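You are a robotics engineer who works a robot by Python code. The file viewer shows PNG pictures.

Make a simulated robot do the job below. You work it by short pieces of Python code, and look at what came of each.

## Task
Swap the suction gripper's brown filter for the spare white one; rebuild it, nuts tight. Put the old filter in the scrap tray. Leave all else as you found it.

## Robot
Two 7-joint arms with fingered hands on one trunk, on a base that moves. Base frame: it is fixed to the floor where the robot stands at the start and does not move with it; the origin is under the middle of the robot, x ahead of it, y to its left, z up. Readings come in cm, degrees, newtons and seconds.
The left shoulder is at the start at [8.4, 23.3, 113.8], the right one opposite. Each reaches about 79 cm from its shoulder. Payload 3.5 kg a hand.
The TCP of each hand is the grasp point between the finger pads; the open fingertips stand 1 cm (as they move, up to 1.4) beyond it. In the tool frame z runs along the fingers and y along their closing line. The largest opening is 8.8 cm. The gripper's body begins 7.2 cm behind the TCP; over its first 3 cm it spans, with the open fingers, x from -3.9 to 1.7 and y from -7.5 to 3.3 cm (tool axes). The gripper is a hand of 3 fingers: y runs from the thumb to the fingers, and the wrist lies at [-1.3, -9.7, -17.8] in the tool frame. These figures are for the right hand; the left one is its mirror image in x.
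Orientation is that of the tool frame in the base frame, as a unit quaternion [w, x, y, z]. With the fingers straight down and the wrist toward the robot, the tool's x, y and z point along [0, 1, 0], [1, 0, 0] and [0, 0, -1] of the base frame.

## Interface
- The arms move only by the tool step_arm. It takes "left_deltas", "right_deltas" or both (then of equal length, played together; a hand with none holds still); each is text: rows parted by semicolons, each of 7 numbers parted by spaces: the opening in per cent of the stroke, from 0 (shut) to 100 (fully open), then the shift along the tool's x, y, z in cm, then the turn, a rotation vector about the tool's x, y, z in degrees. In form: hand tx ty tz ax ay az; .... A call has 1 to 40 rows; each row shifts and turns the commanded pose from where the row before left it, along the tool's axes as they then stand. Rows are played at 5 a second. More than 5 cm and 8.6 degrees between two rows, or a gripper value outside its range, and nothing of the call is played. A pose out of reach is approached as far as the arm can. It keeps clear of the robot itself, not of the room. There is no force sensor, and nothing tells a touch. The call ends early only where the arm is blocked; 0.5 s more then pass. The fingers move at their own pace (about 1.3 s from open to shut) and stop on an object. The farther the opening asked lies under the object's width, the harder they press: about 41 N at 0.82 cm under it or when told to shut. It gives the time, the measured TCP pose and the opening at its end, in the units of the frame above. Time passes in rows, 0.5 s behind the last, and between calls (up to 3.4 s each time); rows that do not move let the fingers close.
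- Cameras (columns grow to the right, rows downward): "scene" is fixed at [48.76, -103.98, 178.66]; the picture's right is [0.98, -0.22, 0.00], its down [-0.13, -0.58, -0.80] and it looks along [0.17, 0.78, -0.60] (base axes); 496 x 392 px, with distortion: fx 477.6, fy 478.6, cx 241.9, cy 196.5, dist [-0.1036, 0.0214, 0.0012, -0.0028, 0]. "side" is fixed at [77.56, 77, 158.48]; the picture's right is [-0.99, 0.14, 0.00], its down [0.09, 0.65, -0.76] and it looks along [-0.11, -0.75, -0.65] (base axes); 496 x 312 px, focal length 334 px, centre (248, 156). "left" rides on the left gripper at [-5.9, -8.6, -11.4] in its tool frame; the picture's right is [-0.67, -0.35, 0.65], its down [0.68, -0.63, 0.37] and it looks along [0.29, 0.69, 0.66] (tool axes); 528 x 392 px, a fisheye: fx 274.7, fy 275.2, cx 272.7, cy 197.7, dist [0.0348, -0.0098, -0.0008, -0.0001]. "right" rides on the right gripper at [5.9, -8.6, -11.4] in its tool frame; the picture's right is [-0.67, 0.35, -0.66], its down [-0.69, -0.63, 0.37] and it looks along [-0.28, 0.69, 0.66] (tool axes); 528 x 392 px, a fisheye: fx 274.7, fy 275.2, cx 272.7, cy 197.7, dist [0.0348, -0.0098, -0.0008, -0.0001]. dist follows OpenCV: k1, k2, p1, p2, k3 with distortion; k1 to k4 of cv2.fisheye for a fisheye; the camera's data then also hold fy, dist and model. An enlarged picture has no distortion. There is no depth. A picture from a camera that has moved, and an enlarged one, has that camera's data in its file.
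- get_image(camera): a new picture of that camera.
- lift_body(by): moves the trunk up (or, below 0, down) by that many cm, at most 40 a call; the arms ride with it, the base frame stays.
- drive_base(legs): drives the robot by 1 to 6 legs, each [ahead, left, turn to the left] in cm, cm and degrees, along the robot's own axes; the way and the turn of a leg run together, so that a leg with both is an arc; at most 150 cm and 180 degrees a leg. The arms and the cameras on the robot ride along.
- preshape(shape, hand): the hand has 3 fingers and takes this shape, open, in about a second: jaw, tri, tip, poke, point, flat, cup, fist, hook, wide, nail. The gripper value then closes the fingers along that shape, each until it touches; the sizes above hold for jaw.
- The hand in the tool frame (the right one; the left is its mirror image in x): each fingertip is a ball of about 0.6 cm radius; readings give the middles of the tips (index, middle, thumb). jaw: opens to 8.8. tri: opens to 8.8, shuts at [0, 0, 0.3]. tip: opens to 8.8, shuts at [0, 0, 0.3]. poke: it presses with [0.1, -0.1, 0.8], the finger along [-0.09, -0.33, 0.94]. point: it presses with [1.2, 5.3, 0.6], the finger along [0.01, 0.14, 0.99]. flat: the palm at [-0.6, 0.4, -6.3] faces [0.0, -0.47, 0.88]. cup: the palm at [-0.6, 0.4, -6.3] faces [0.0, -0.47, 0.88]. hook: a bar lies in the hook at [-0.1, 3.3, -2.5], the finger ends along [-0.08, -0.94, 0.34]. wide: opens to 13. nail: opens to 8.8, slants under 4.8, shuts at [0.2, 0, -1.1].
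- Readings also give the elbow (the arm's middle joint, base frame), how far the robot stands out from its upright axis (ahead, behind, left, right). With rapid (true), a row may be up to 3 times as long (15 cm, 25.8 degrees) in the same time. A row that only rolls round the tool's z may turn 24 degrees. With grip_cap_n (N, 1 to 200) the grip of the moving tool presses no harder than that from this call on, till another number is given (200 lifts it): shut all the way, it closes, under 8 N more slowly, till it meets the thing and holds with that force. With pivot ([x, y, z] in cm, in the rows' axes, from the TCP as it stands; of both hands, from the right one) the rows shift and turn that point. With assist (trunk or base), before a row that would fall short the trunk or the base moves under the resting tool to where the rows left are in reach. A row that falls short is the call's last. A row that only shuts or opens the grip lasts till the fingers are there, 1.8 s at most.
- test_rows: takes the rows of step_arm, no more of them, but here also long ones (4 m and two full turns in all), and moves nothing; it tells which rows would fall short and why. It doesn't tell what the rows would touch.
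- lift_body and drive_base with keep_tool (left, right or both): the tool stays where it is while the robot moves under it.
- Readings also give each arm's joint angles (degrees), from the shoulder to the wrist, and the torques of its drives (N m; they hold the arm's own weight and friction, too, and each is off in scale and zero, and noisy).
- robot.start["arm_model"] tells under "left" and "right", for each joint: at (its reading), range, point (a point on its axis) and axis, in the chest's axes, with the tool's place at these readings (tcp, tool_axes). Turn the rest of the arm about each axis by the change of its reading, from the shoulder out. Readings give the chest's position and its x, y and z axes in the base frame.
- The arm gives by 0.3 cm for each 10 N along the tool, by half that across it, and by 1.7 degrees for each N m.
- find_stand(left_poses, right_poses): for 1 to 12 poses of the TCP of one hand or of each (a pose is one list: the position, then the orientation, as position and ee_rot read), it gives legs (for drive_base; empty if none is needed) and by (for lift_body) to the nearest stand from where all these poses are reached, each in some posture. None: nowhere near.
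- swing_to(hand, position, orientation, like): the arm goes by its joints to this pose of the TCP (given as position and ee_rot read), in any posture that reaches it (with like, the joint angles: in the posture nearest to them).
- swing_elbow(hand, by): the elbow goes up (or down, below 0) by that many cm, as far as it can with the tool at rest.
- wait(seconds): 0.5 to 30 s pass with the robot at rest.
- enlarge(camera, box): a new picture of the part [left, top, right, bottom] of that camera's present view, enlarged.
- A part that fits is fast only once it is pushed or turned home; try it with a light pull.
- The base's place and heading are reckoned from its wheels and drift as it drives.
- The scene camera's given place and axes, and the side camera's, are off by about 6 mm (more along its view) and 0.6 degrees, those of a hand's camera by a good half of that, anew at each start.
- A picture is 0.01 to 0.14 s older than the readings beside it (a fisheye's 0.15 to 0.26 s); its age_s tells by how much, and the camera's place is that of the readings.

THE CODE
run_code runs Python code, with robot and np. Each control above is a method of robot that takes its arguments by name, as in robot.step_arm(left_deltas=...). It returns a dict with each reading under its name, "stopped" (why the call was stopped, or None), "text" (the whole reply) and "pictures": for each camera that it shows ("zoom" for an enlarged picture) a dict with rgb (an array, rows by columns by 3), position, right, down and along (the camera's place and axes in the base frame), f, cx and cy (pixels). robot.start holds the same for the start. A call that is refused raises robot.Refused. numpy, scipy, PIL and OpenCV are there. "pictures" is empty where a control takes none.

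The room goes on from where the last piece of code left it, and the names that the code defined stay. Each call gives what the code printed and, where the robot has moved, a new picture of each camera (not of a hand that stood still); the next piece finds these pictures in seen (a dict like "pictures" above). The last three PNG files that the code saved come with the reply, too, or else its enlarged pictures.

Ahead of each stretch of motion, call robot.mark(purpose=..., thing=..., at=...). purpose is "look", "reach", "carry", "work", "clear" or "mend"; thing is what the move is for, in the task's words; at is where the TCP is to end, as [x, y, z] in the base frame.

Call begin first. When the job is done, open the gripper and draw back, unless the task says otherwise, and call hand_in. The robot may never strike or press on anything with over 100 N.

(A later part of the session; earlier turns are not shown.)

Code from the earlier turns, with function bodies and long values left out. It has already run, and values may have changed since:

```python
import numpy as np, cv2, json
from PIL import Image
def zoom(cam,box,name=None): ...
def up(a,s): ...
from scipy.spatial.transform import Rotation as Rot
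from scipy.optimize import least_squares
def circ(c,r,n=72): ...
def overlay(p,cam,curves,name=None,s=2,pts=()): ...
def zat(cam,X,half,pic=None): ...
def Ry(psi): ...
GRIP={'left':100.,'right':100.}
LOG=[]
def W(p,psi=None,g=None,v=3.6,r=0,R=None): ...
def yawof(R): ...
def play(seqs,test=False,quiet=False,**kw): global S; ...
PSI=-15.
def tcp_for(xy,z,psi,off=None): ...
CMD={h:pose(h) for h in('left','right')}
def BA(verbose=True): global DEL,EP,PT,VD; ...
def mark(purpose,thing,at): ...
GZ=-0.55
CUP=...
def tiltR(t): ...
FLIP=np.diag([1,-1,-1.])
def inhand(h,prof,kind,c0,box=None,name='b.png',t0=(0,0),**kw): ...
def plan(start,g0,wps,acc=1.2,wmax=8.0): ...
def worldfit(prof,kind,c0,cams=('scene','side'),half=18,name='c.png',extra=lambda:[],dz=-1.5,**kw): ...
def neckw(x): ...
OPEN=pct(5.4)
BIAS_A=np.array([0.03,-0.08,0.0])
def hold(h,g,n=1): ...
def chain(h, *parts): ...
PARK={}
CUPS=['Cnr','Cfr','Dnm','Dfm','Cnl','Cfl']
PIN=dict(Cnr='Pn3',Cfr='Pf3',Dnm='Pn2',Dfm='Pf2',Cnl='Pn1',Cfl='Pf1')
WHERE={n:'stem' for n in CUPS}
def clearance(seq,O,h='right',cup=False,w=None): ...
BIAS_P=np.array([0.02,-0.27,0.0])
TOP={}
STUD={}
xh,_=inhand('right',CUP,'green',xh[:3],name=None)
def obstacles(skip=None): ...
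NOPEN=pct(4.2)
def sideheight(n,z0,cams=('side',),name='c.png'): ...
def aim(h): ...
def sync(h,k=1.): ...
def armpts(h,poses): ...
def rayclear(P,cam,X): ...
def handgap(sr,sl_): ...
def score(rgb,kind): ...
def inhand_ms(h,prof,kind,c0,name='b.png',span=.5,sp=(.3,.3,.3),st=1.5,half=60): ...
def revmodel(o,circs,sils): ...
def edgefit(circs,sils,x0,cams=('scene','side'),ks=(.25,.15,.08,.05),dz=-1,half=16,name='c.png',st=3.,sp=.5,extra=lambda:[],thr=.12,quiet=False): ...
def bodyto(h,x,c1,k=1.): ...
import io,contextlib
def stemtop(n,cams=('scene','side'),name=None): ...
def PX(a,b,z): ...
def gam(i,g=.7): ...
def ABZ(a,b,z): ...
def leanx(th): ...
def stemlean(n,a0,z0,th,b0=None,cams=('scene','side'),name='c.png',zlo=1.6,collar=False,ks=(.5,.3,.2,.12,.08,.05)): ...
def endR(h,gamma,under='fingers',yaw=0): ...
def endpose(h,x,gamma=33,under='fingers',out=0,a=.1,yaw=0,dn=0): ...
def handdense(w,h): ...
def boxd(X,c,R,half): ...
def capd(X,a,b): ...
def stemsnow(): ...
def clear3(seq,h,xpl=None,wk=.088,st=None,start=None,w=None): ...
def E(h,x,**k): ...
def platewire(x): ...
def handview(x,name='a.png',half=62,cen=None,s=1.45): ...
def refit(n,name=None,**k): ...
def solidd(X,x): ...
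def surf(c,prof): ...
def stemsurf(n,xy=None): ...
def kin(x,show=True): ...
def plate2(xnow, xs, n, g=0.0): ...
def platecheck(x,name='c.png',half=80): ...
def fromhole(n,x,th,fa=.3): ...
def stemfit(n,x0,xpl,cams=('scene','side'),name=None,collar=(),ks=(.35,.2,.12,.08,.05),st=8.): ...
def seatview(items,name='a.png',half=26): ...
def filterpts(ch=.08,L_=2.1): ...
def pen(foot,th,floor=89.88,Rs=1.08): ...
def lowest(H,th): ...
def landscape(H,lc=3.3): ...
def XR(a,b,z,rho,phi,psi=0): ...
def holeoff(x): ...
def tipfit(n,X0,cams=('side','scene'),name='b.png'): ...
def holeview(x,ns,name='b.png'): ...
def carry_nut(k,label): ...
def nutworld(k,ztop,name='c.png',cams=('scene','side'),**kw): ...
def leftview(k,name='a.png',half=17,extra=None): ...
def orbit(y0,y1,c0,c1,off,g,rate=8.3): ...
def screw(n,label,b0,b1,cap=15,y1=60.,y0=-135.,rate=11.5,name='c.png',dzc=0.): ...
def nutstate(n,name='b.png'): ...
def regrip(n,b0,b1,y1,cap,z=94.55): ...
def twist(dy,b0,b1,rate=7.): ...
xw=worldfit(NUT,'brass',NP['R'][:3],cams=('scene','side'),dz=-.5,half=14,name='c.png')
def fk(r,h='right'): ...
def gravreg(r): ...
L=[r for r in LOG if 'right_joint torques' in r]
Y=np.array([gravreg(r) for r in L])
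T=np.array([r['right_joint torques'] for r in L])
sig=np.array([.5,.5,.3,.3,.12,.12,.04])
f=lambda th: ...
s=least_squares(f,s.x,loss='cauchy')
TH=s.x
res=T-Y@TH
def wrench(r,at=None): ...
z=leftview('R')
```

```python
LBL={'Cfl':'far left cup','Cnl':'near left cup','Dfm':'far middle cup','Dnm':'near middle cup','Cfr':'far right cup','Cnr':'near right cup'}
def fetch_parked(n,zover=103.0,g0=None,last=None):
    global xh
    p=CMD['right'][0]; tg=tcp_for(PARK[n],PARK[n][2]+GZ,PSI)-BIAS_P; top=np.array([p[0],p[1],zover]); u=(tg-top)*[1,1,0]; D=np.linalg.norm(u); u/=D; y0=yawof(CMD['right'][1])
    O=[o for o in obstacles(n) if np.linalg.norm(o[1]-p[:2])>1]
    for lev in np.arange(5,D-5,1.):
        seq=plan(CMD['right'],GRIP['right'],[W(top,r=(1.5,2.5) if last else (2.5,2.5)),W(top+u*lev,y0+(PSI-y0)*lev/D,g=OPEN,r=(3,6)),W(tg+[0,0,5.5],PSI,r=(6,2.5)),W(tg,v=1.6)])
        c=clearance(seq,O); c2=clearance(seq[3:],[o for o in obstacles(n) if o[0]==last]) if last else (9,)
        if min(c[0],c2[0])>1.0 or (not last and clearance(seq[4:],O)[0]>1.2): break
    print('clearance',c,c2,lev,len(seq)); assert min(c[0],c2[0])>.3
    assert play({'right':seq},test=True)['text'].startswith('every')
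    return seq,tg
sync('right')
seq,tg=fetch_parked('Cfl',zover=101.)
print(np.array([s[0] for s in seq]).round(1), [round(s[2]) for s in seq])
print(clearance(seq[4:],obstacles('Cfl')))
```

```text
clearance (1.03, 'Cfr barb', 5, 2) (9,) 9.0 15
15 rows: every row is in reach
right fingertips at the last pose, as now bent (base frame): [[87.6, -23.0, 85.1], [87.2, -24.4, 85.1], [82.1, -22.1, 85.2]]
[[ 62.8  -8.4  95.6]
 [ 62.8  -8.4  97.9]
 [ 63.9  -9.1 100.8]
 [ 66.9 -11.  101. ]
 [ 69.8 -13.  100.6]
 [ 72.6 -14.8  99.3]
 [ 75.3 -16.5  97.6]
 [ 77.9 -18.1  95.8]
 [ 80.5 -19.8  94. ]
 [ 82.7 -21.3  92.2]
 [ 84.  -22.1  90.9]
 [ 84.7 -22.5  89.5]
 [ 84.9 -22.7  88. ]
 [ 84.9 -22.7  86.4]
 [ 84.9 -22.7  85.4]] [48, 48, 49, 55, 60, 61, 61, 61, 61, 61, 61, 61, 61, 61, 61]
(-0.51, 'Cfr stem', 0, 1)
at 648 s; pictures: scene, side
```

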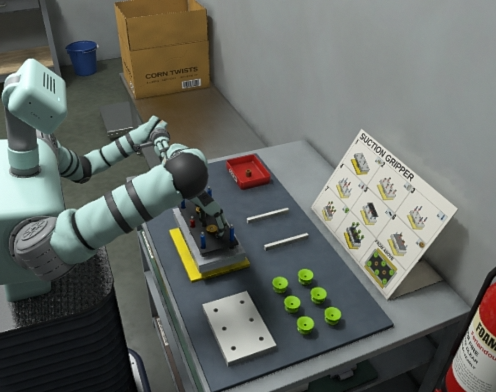

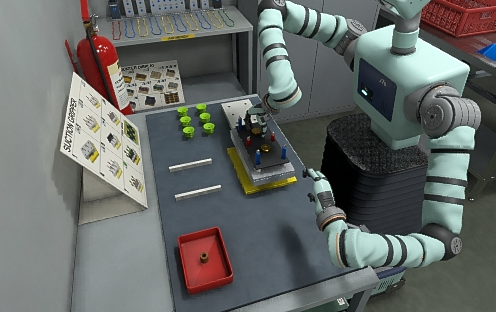

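```python
def fetch_parked(n,zover=103.2,last=None):
    global xh
    p=CMD['right'][0]; tg=tcp_for(PARK[n],PARK[n][2]+GZ,PSI)-BIAS_P; top=np.array([p[0],p[1],zover]); u=(tg-top)*[1,1,0]; D=np.linalg.norm(u); u/=D; y0=yawof(CMD['right'][1])
    O=[o for o in obstacles(n) if np.linalg.norm(o[1]-p[:2])>1]; Ol=[o for o in obstacles(n) if o[0]==last]; best=None
    for lev in np.arange(5,D-5,1.):
        seq=plan(CMD['right'],GRIP['right'],[W(top,r=(1.2,2.5) if last else (2.5,2.5)),W(top+u*lev,y0+(PSI-y0)*lev/D,g=OPEN,r=(3,6)),W(tg+[0,0,5.5],PSI,r=(6,2.5)),W(tg,v=1.6)])
        c=clearance(seq,O); c2=clearance(seq,Ol) if last else (9,)
        if best is None or c[0]>best[0][0]+.05: best=(c,c2,lev,seq)
        if c[0]>1.3: break
    c,c2,lev,seq=best; print('clearance',c,c2,lev,len(seq)); assert c[0]>.9 and c2[0]>.25
    assert play({'right':seq},test=True)['text'].startswith('every')
    mark('reach',LBL[n]+' on its parking pin',tg); play({'right':seq+[(tg,seq[-1][1],0.)]},grip_cap_n=15)
    xh,_=inhand('right',CUP,'green',[-.15,-.12,-.6],name='b.png')
    xw=worldfit(CUP,'green',PARK[n][:3],name='c.png'); print('moved by the grip',(xw-PARK[n])[:3]); return xh
xh=fetch_parked('Cfl',zover=101.6)
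```

```text
clearance (1.22, 'Cfr barb', 5, 2) (9,) 8.0 16
16 rows: every row is in reach
right fingertips at the last pose, as now bent (base frame): [[87.6, -23.0, 85.1], [87.2, -24.4, 85.1], [82.1, -22.1, 85.2]]
right t 653.3 p [ 84.75 -22.82  85.4 ] yaw -15.3 err [-0.163 -0.161 -0.046] [-0.03  0.41 -0.27] w 2.85 tips [[0.62, 2.01, 0.26], [-0.82, 1.99, 0.29], [-0.02, -2.02, 0.22]] 
   q [99.2, 51.8, -106.6, 77.6, -132.7, 61.9, -108.2] tau [13.24, 6.32, 4.27, -1.1, 0.0, 0.02, 0.13] chest z 112.06 stopped None
in hand [-0.001 -0.144 -0.603] [-4.02 -0.2 ] [(226, 0.008, -0.001)] sd [0.019 0.048 0.049] [0.61 0.38]
world [ 84.676 -23.055  86.04 ] [-0.22 -2.04] [(198, 0.01, -0.001), (151, 0.015, -0.002)] sd [0.006 0.01  0.006] [0.45 0.27]
moved by the grip [-0.141 -0.002  0.044]
at 653 s; pictures: scene, right, side, b.png, c.png
```

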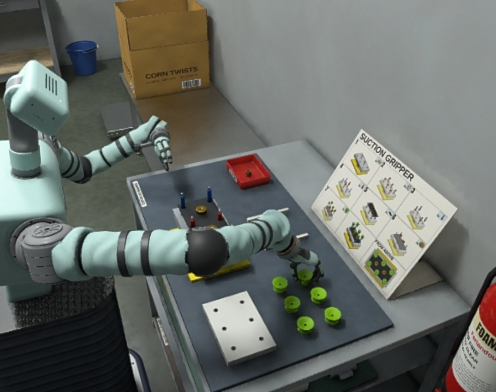

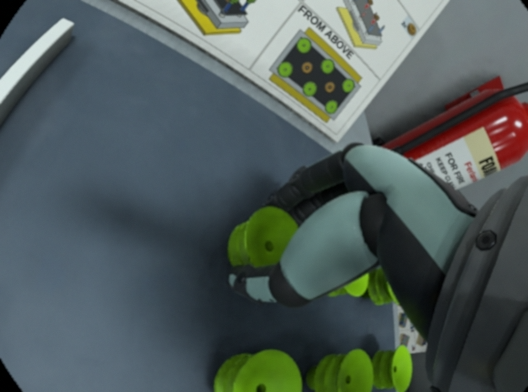

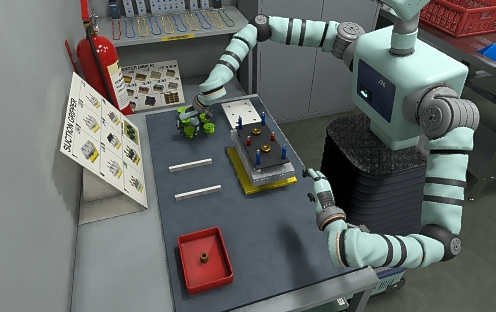

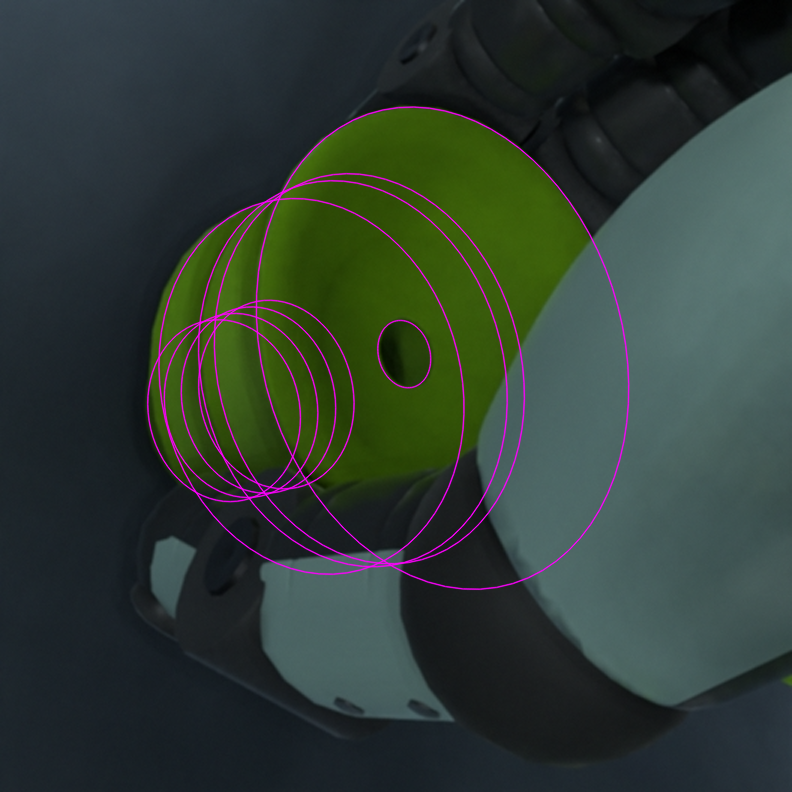

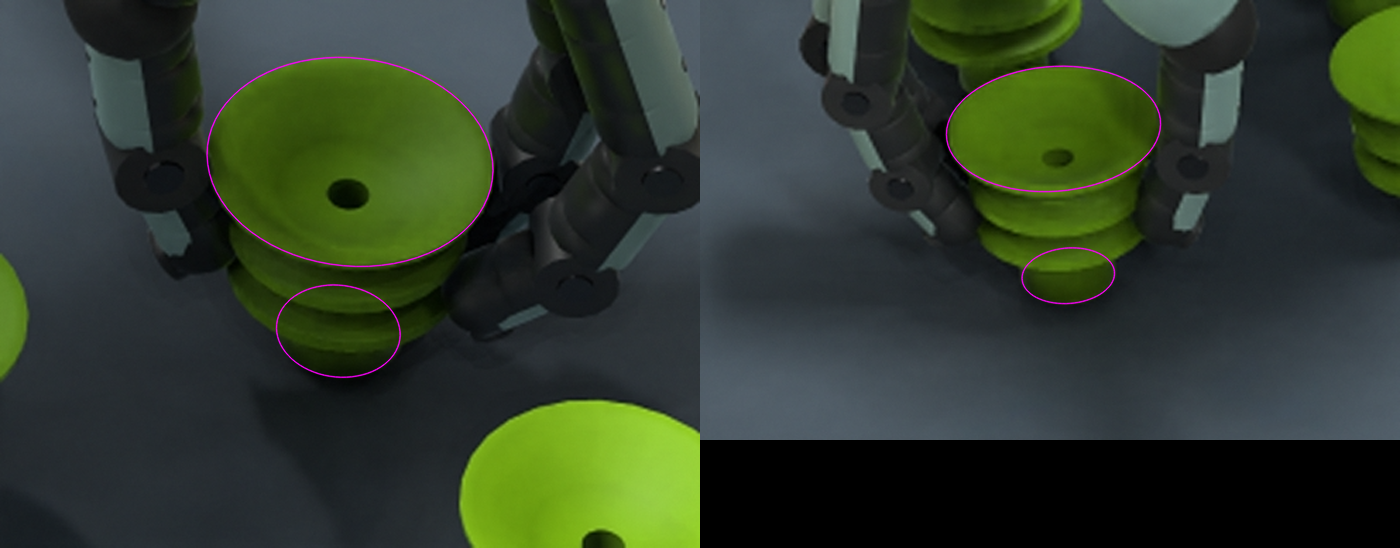

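```python
ims=[]
for cam in('side','scene'):
    row=[]
    for n in CUPS:
        z=zat(cam,TOP[n]-[0,0,.6],7 if cam=='side' else 8); im=overlay(z,cam,[circ(TOP[n],.27),circ(TOP[n]-[0,0,.9],.6)],s=1); row.append(cv2.resize(im,(300,int(300*im.shape[0]/im.shape[1])),interpolation=cv2.INTER_AREA))
    ims.append(np.hstack(row))
Image.fromarray(np.vstack(ims)).save('a.png')
```

```text
at 653 s; pictures: a.png
```

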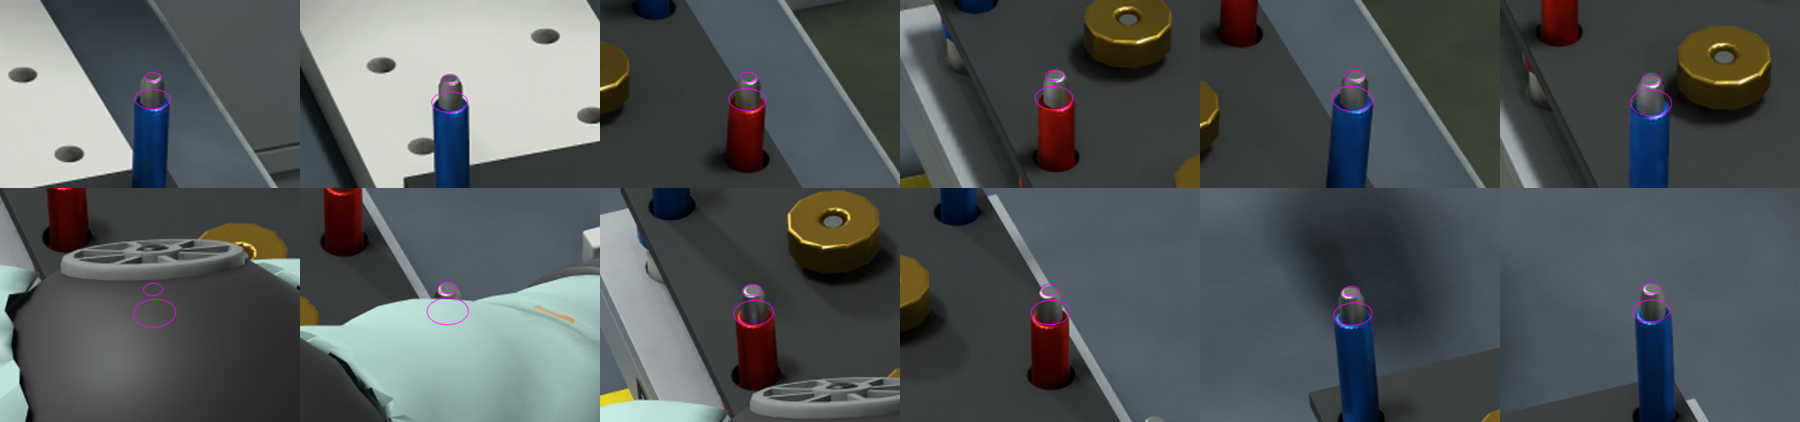

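```python
SP=lambda L:[(.53,0.)]+[(.6,z) for z in np.linspace(-.08,-L,24)]
BT={}
def barb(n,cams=('side','scene'),name=None):
    zt=PT[n][2]-2.95; L=zt-93.2
    with contextlib.redirect_stdout(io.StringIO()):
        x=worldfit(SP(L),'red' if n[0]=='D' else 'blue',[*TOP[n][:2],zt],cams=cams,half=11,dz=-1.2,name=name,st=1.,sp=(.1,.1,.15),gates=(.2,.12,.08,.05,.04))
    t=x[:3]+tiltR(x[3:])@[0,0,TOP[n][2]-x[2]]; print(n,'shoulder',x[:3],'tilt',np.degrees(x[3:]).round(2),'top-TOP',t-TOP[n]); return t
for n in CUPS: BT[n]=barb(n,cams=('side','scene') if n[2]!='r' else ('side',),name='a.png' if n=='Cfl' else None)
```

```text
Cnr shoulder [ 59.499 -13.454  97.044] tilt [0.44 0.09] top-TOP [ 0.026  0.01  -0.   ]
Cfr shoulder [ 67.319 -12.131  97.039] tilt [0.47 0.16] top-TOP [-0.03   0.024 -0.   ]
Dnm shoulder [58.046 -4.633 95.16 ] tilt [-0.05  0.31] top-TOP [ 0.008 -0.01  -0.   ]
Dfm shoulder [65.879 -3.237 95.237] tilt [0.81 0.35] top-TOP [-0.033  0.055 -0.   ]
Cnl shoulder [56.542  4.327 97.031] tilt [0.29 0.16] top-TOP [-0.023  0.044 -0.   ]
Cfl shoulder [64.49   5.556 96.952] tilt [-0.31  0.23] top-TOP [ 0.04   0.006 -0.   ]
at 653 s; pictures: a.png
```

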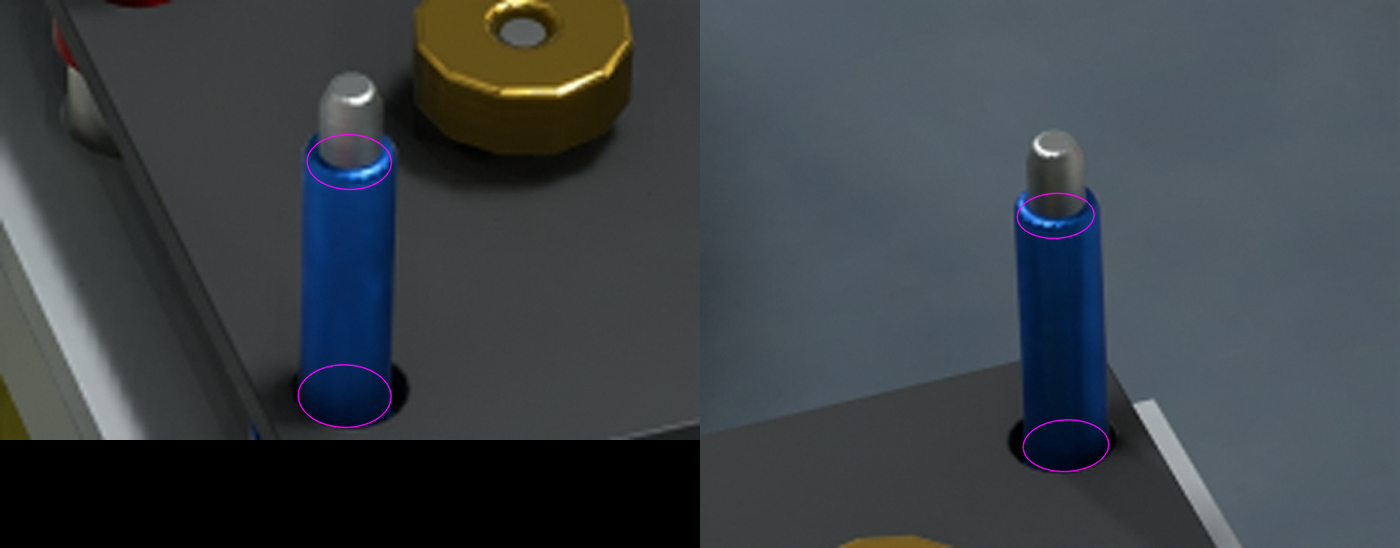

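```python
for n in CUPS: BT[n]=0.6*BT[n]+0.4*TOP[n]
def cupview(n,xw,name='a.png'):
    z=zat('left',BT[n]+[0,0,.9],26); im=up(gam(z['rgb']),1.4); Image.fromarray(im).save(name); return z
def measure_cup(n,cams=('scene','side'),name='c.png',guess=None,half=18):
    global xh,xw
    with contextlib.redirect_stdout(io.StringIO()):
        xh,_=inhand('right',CUP,'green',xh[:3],name=None,t0=xh[3:])
        g=CMD['right'][0]+BIAS_A+CMD['right'][1]@xh[:3] if guess is None else guess
    xw=worldfit(CUP,'green',g,cams=cams,name=name,extra=lambda:[circ(BT[n],.27)],half=half)
    ax=CMD['right'][1]@FLIP@tiltR(xh[3:])@[0,0,1.]; aw=tiltR(xw[3:])@[0,0,1.]
    print('in hand',xh[:3],'axis by hand cam',np.degrees(ax[:2]).round(1),'by fixed',np.degrees(aw[:2]).round(1),'| neck - barb',neckw(xw)-BT[n],'real-cmd',xw[:3]-CMD['right'][1]@xh[:3]-CMD['right'][0],'F',wrench(LOG[-1])[0][:3].round(1))
def carry_to_stem(n,zover=103.0,hov=.5):
    p=CMD['right'][0]; tg=BT[n]+[0,0,hov]-Ry(PSI)@(xh[:3]+[0,0,2.8])-BIAS_A; top=np.array([tg[0],tg[1],zover]); u=(p-top)*[1,1,0]; D=np.linalg.norm(u); u/=D
    O=[o for o in obstacles(n)]; best=None
    for lev in np.arange(5,D-5,1.):
        seq=plan(CMD['right'],0,[W(p+[0,0,1.2],v=.8),W(p+[0,0,6.],r=(2.,6)),W(top+u*lev,r=(6,3)),W(top,r=(2.5,1.3)),W(tg,v=1.4)]); c=clearance(seq,O,cup=True)
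        if best is None or c[0]>best[0][0]+.05: best=(c,lev,seq)
        if c[0]>1.3: break
    c,lev,seq=best; print('clearance',c,lev,len(seq)); assert c[0]>1.0
    assert play({'right':seq},test=True)['text'].startswith('every')
    mark('carry',LBL[n]+' onto its stem',tg-[0,0,1.4]); play({'right':seq}); WHERE[n]='hand'
    measure_cup(n); cupview(n,xw)
carry_to_stem('Cfl')
```

```text
clearance (2.58, 'Cnl parked', 0, 11) 5.0 16
16 rows: every row is in reach
right fingertips at the last pose, as now bent (base frame): [[66.8, 5.7, 100.6], [66.4, 4.2, 100.6], [62.7, 6.1, 100.7]]
right t 656.9 p [ 64.62   5.77 100.93] yaw -15.1 err [0.031 0.166 0.011] [-0.12  0.34 -0.11] w 2.62 tips [[0.55, 1.93, 0.25], [-1.01, 1.94, 0.3], [-0.02, -2.02, 0.22]] 
   q [128.5, 22.0, -98.8, 86.7, -124.1, 99.1, -96.2] tau [11.56, 8.37, 3.87, -3.77, -0.35, -0.01, 0.14] chest z 112.24 stopped None
world [ 64.591   5.665 101.555] [-0.51 -1.84] [(241, 0.012, -0.004), (237, 0.012, -0.003)] sd [0.006 0.013 0.005] [0.42 0.22]
in hand [ 0.042 -0.196 -0.63 ] axis by hand cam [-2.2  0.4] by fixed [-1.8  0.5] | neck - barb [0.201 0.08  0.534] real-cmd [ 0.181 -0.03   0.005] F [ 2.3  1.2 -1. ]
at 657 s; pictures: scene, right, side, c.png, a.png
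```

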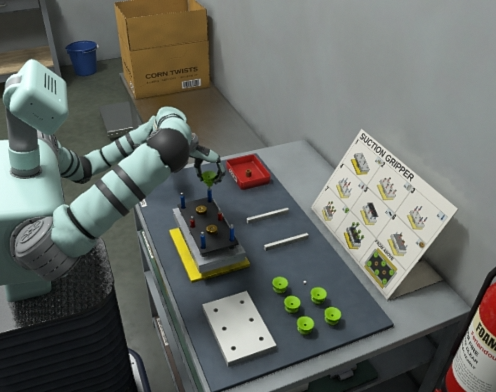

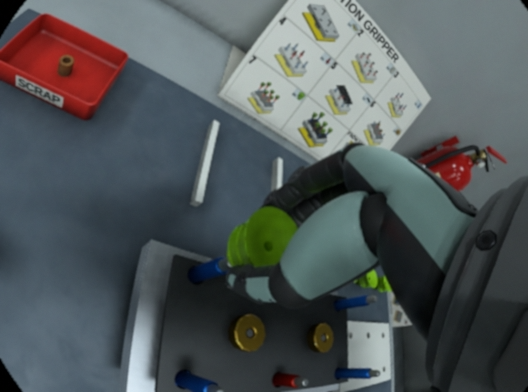

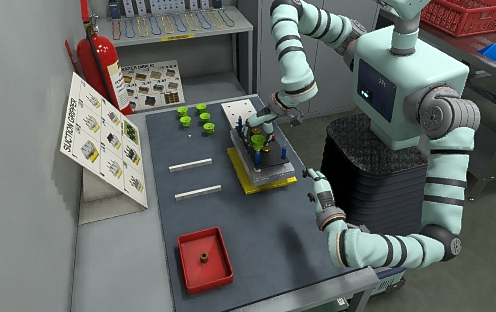

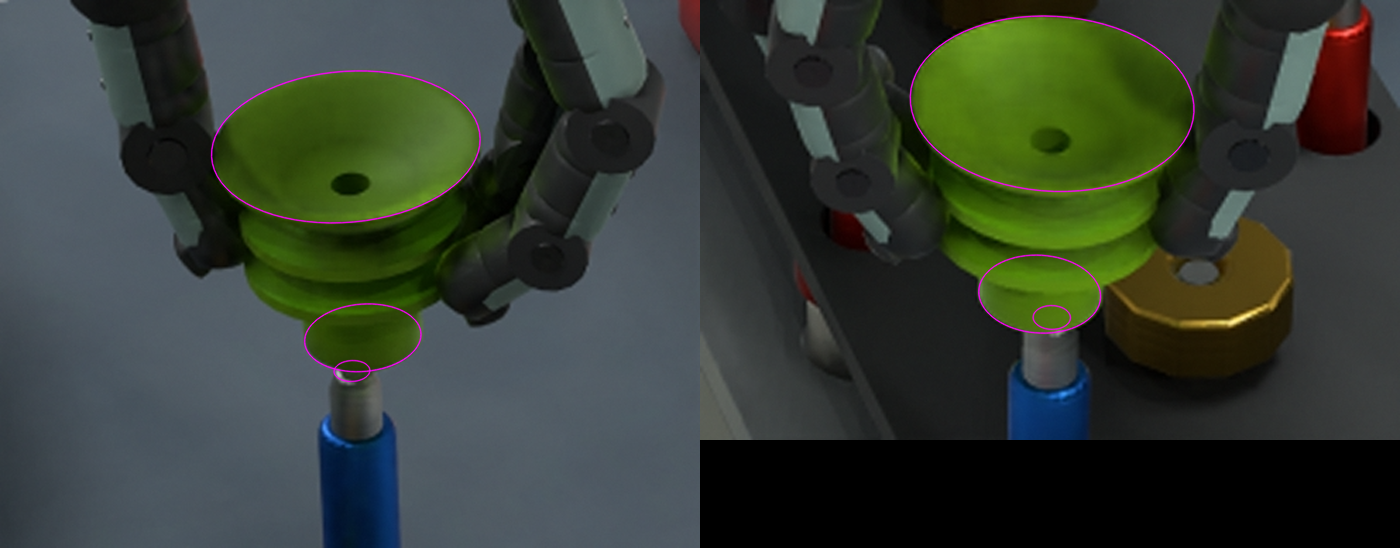

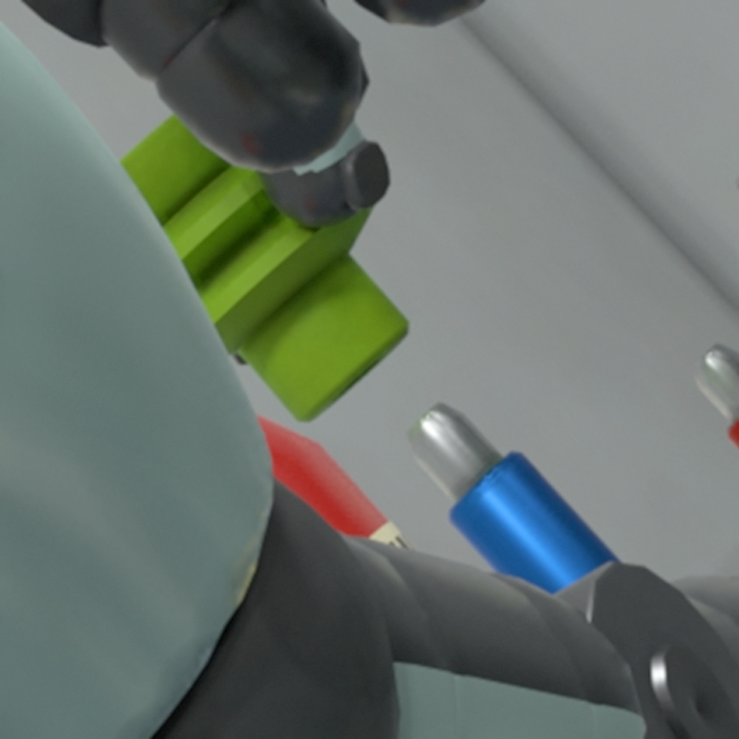

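```python
z=cupview('Cfl',xw); print({k:v for k,v in z.items() if k!='rgb'})
measure_cup('Cfl')
```

```text
{'position': array([45.93, 33.62, 96.59]), 'right': array([-0.585, -0.45 , -0.675]), 'down': array([ 0.695,  0.152, -0.703]), 'along': array([ 0.418, -0.88 ,  0.224]), 'f': 1969.7, 'cx': 246.9, 'cy': -126.3, 'age_s': 0.227}
world [ 64.591   5.666 101.554] [-0.54 -1.84] [(242, 0.012, -0.004), (235, 0.011, -0.002)] sd [0.006 0.013 0.005] [0.42 0.22]
in hand [ 0.042 -0.196 -0.631] axis by hand cam [-2.2  0.3] by fixed [-1.8  0.5] | neck - barb [0.201 0.08  0.534] real-cmd [ 0.18  -0.029  0.004] F [ 2.3  1.2 -1. ]
at 657 s; pictures: a.png, c.png
```

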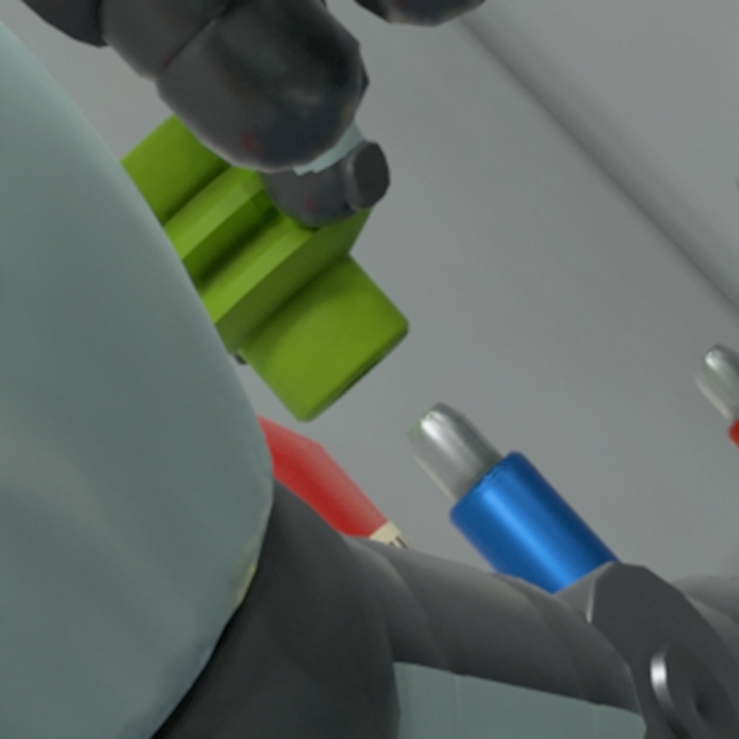

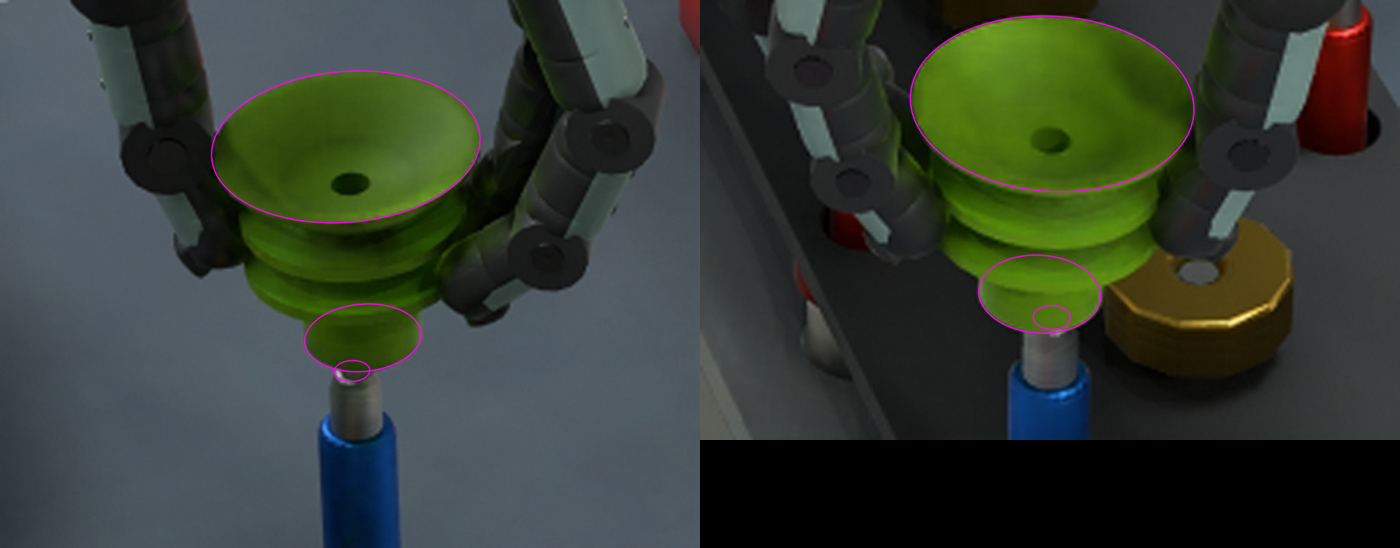

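```python
n='Cfl'
c1=np.array([*BT[n][:2],BT[n][2]+2.8+.2]); p1,R1=bodyto('right',xw,c1,k=.9)
p2=p1+[0,0,PT[n][2]-c1[2]]
seq=chain('right',[W(p1,R=R1,v=.4)],[W(p2,v=.45)]); seq+=[seq[-1]]
print(len(seq),p1-CMD['right'][0],p2)
play({'right':seq})
measure_cup(n,guess=PT[n]+[0,0,.1]); z=cupview(n,xw); print('floor hole - seat',xw[:3]-PT[n])
```

```text
6 [-0.13  -0.101 -0.332] [64.459  5.503 99.509]
right t 658.5 p [64.44  5.55 99.41] yaw -15.1 err [-0.019  0.047 -0.099] [-0.35  0.04 -0.11] w 2.69 tips [[0.55, 1.93, 0.25], [-1.01, 1.94, 0.3], [0.07, -2.01, 0.19]] 
   q [126.9, 22.0, -98.8, 87.1, -124.0, 98.1, -95.4] tau [11.23, 8.23, 3.59, -2.47, 0.08, 0.36, 0.1] chest z 112.24 stopped None
world [ 64.438   5.511 100.203] [ 0.11 -0.68] [(247, 0.014, -0.001), (238, 0.013, 0.001)] sd [0.006 0.013 0.005] [0.44 0.23]
in hand [ 0.056 -0.209 -0.651] axis by hand cam [-0.9 -0.6] by fixed [-0.7 -0.1] | neck - barb [-0.008 -0.044 -0.819] real-cmd [ 0.148 -0.095  0.036] F [-0.3 -1.4 -1.6]
floor hole - seat [-0.039 -0.042  0.058]
at 658 s; pictures: scene, right, side, c.png, a.png
```

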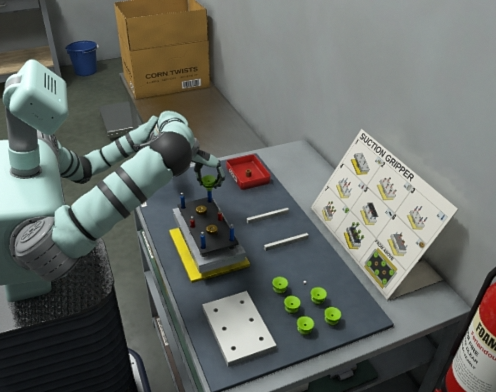

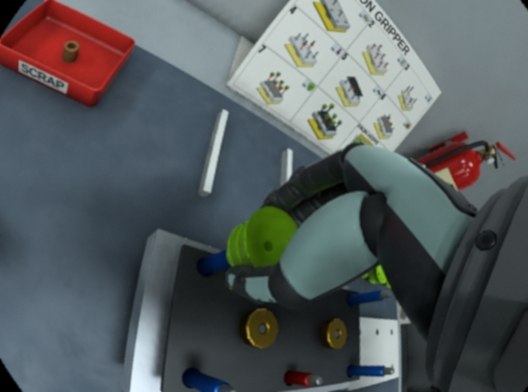

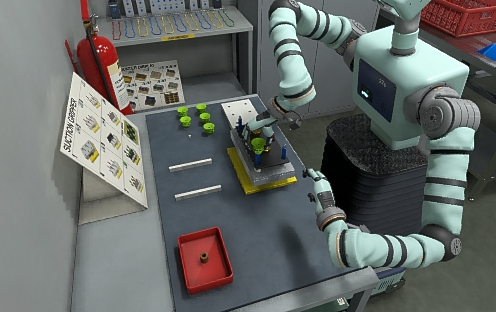

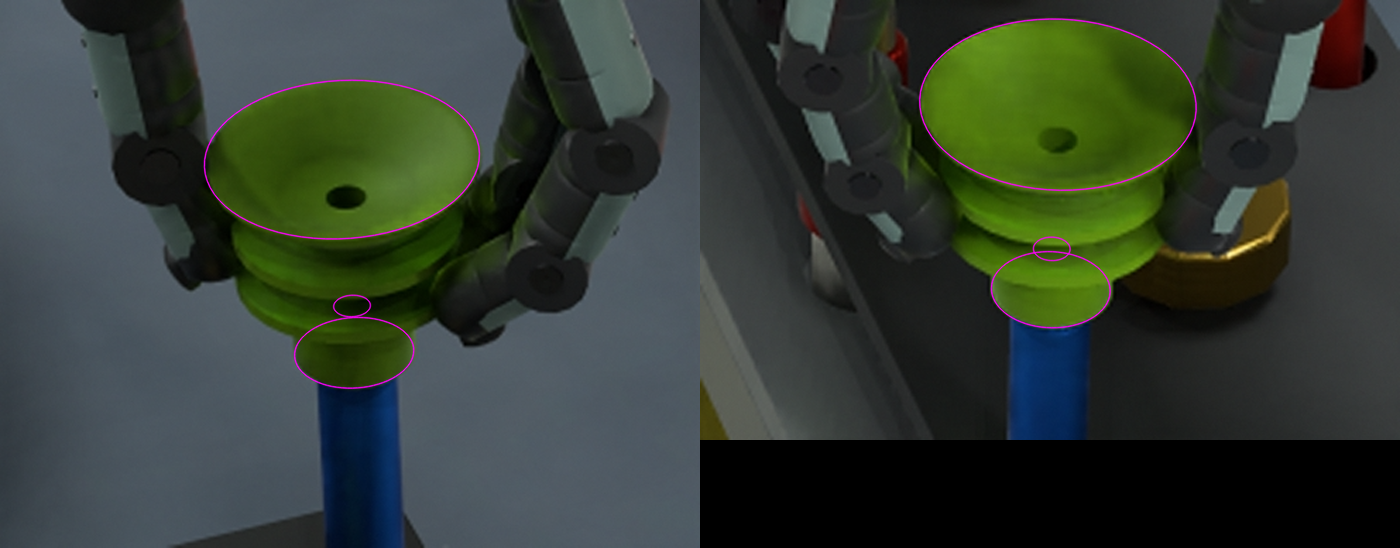

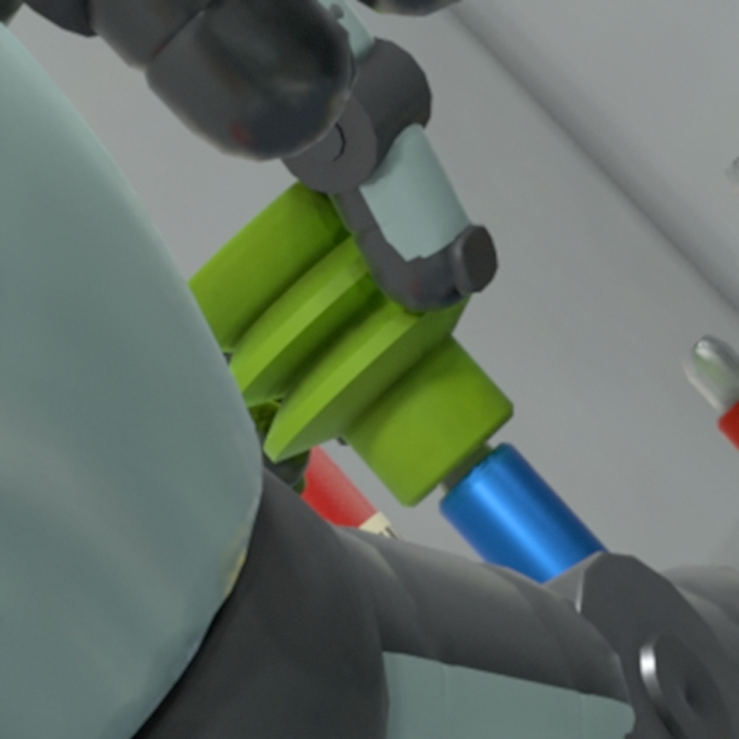

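```python
p,R=CMD['right']; mark('work','press the '+LBL[n]+' home',p-[0,0,.3])
seq=[(p-[0,0,d],R,0.) for d in(.25,.48,.62,.62)]
play({'right':seq})
measure_cup(n,guess=PT[n]+[0,0,0]); z=cupview(n,xw); print('floor hole - seat',xw[:3]-PT[n],'aim',aim('right')-CMD['right'][0])
```

```text
right t 659.5 p [64.52  5.65 99.46] yaw -15.1 err [0.061 0.147 0.571] [-0.28 -0.05 -0.11] w 2.68 tips [[0.55, 1.93, 0.25], [-1.01, 1.94, 0.3], [0.04, -2.0, 0.16]] 
   q [126.5, 21.9, -99.0, 86.9, -124.3, 97.7, -95.2] tau [8.04, 6.07, 1.38, -1.14, 0.75, 0.69, 0.02] chest z 112.25 stopped None
world [ 64.504   5.53  100.087] [-0.14  0.18] [(239, 0.014, -0.002), (242, 0.011, 0.001)] sd [0.006 0.013 0.005] [0.45 0.23]
in hand [ 0.051 -0.206 -0.755] axis by hand cam [-0.  -0.3] by fixed [0.2 0.1] | neck - barb [ 0.015 -0.037 -0.935] real-cmd [ 0.209 -0.069  0.437] F [-0.5 -2.1 -9.5]
floor hole - seat [ 0.026 -0.022 -0.058] aim [ 0.048 -0.042 -0.067]
at 660 s; pictures: scene, side, c.png, a.png
```

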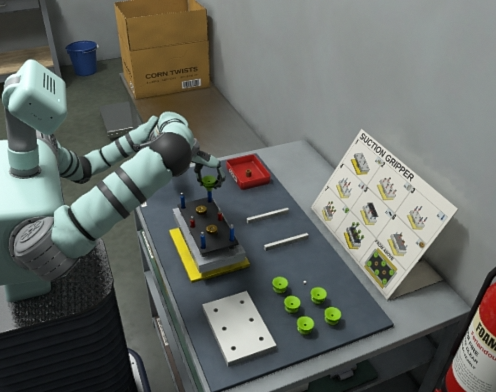

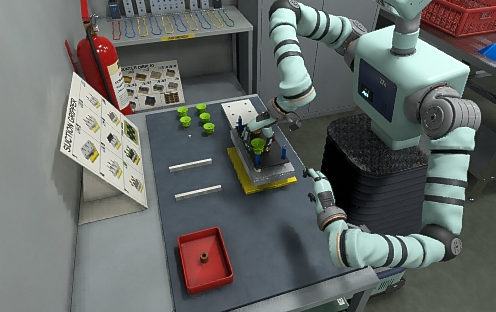

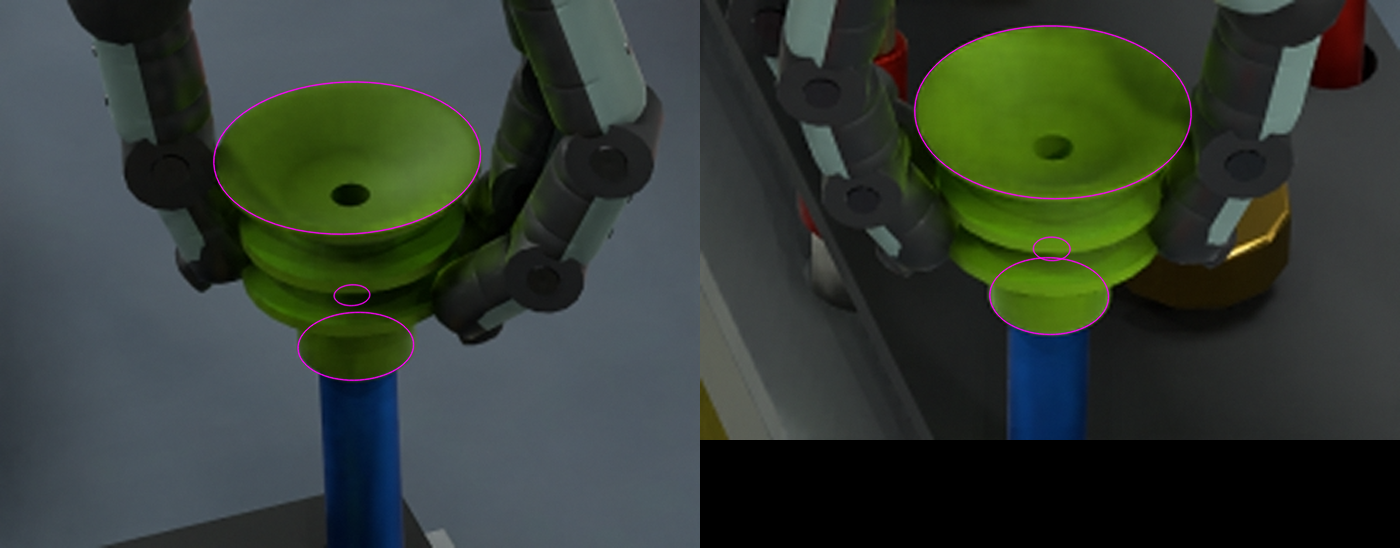

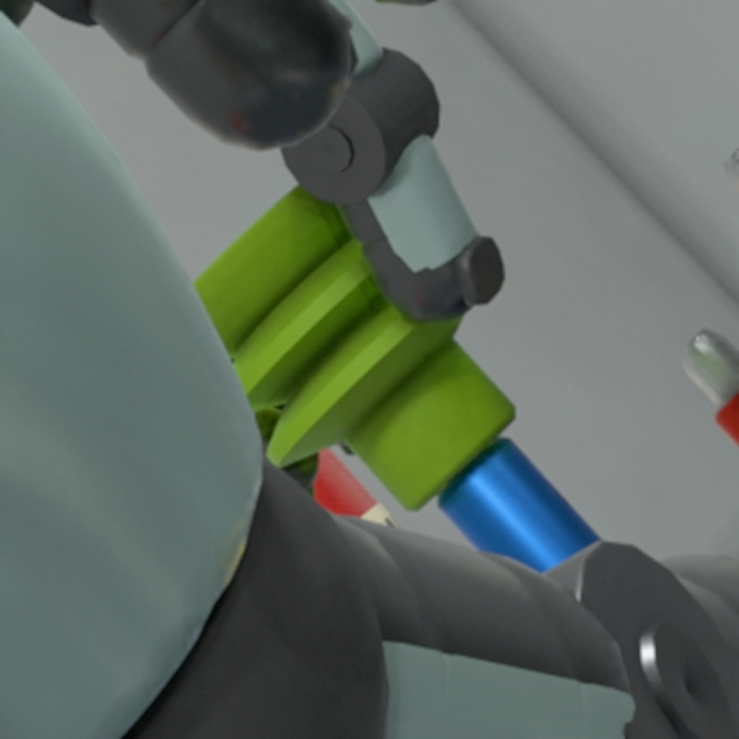

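```python
p,R=CMD['right']; mark('work','try the '+LBL[n]+' with a light pull',p+[0,0,.75])
seq=[(p+[0,0,d],R,0.) for d in(.3,.58,.76,.76)]
play({'right':seq})
measure_cup(n,guess=PT[n]+[0,0,0]); z=cupview(n,xw); print('floor hole - seat',xw[:3]-PT[n],'aim',aim('right')-CMD['right'][0])
```

```text
right t 660.8 p [64.52  5.59 99.48] yaw -15.1 err [ 0.061  0.087 -0.169] [-0.42  0.13 -0.04] w 2.5 tips [[0.55, 1.93, 0.25], [-0.99, 1.9, 0.41], [0.04, -2.0, 0.16]] 
   q [126.9, 22.0, -98.9, 87.1, -123.9, 98.0, -95.3] tau [12.43, 9.77, 4.02, -4.21, -0.55, 0.4, 0.11] chest z 112.13 stopped None
world [ 64.506   5.54  100.092] [-0.33  0.16] [(236, 0.015, -0.0), (244, 0.012, 0.002)] sd [0.006 0.013 0.005] [0.45 0.23]
in hand [ 0.059 -0.205 -0.636] axis by hand cam [-0.1 -0.4] by fixed [0.2 0.3] | neck - barb [ 0.018 -0.036 -0.93 ] real-cmd [ 0.21  -0.068 -0.199] F [ 2.4 -1.4  2.5]
floor hole - seat [ 0.028 -0.012 -0.053] aim [ 0.061 -0.052 -0.091]
at 661 s; pictures: scene, side, c.png, a.png
```

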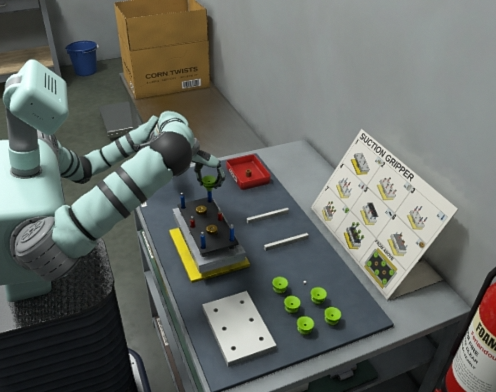

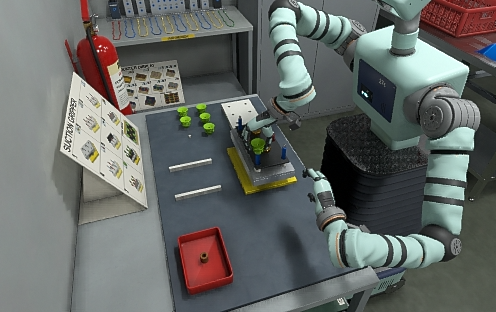

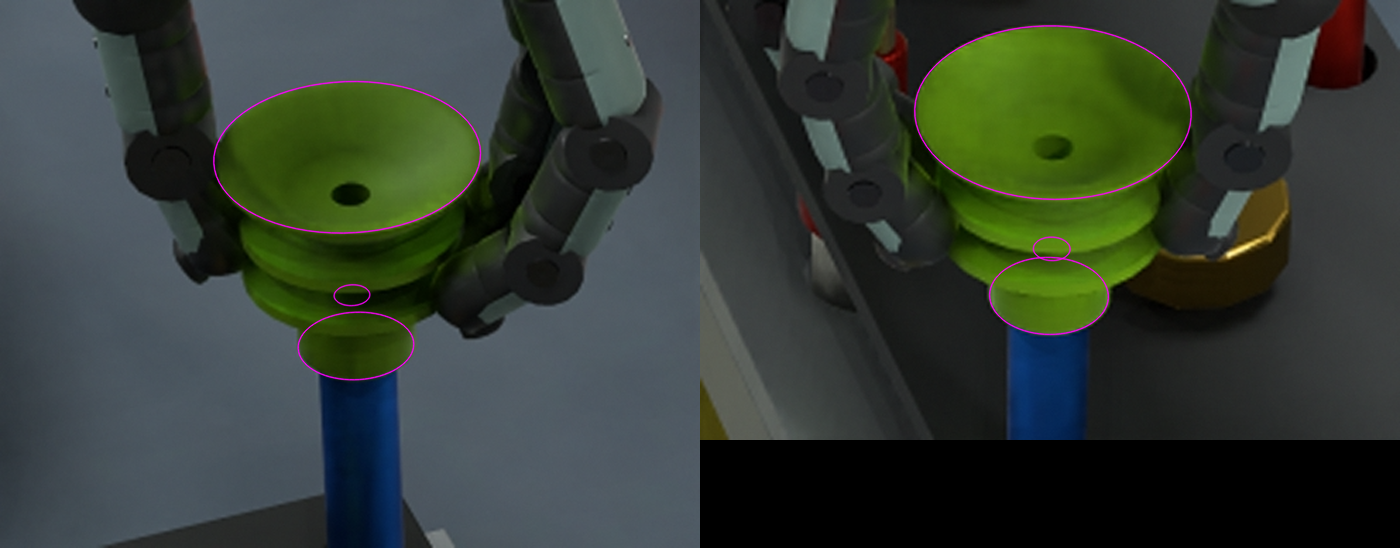

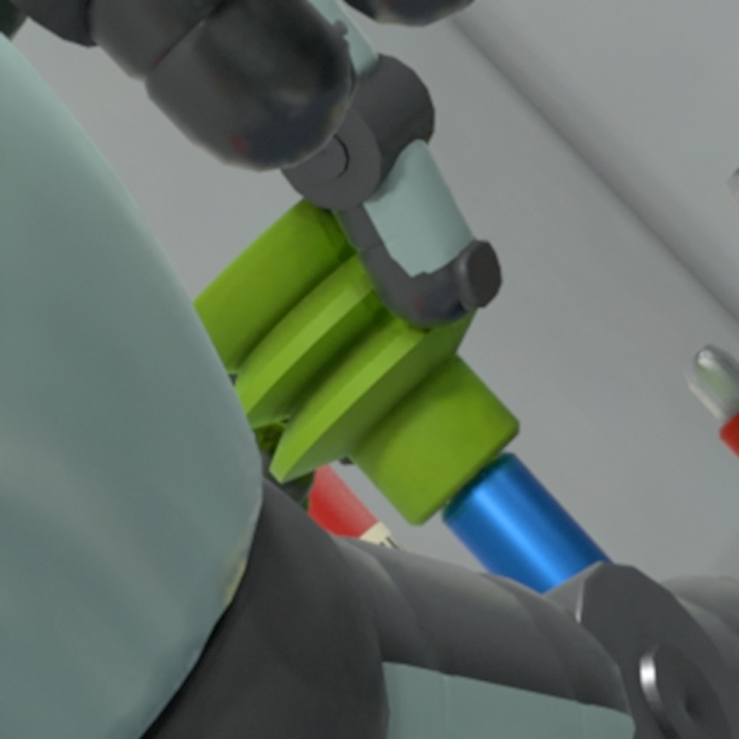

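```python
SEAT={}
def release(n):
    WHERE[n]='stem'; mark('clear',LBL[n],[*CMD['right'][0][:2],103.2]); play({'right':hold('right',OPEN)},quiet=True); sync('right')
    with contextlib.redirect_stdout(io.StringIO()): SEAT[n]=worldfit(CUP,'green',PT[n],name=None)
    print('released',n,'floor hole - seat',SEAT[n][:3]-PT[n],np.degrees(SEAT[n][3:]).round(1))
release('Cfl')
xh=fetch_parked('Cnl',last='Cfl')
```

```text
released Cfl floor hole - seat [ 0.02   0.002 -0.055] [-0.2  0.1]
clearance (1.48, 'Cfr barb', 8, 2) (0.64, 'Cfl', 0, 0) 16.0 17
17 rows: every row is in reach
right fingertips at the last pose, as now bent (base frame): [[80.7, -24.3, 85.1], [80.3, -25.8, 85.0], [74.2, -23.1, 85.1]]
right t 667.7 p [ 77.39 -24.06  85.4 ] yaw -15.4 err [-0.146 -0.202 -0.047] [-0.46  0.22 -0.37] w 2.73 tips [[0.67, 1.83, 0.28], [-0.98, 1.98, 0.29], [-0.01, -1.92, 0.25]] 
   q [101.3, 60.2, -110.1, 99.5, -144.5, 68.4, -95.1] tau [11.79, 5.92, 4.6, -1.25, -0.11, -0.01, 0.1] chest z 112.48 stopped None
in hand [-0.082 -0.143 -0.606] [-3.84 -0.49] [(220, 0.008, -0.001)] sd [0.021 0.05  0.051] [0.61 0.37]
world [ 77.277 -24.253  86.052] [ 0.2  -2.56] [(223, 0.01, -0.001), (157, 0.016, -0.004)] sd [0.006 0.01  0.006] [0.45 0.24]
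moved by the grip [-0.163 -0.001  0.054]
at 668 s; pictures: scene, right, side, b.png, c.png
```

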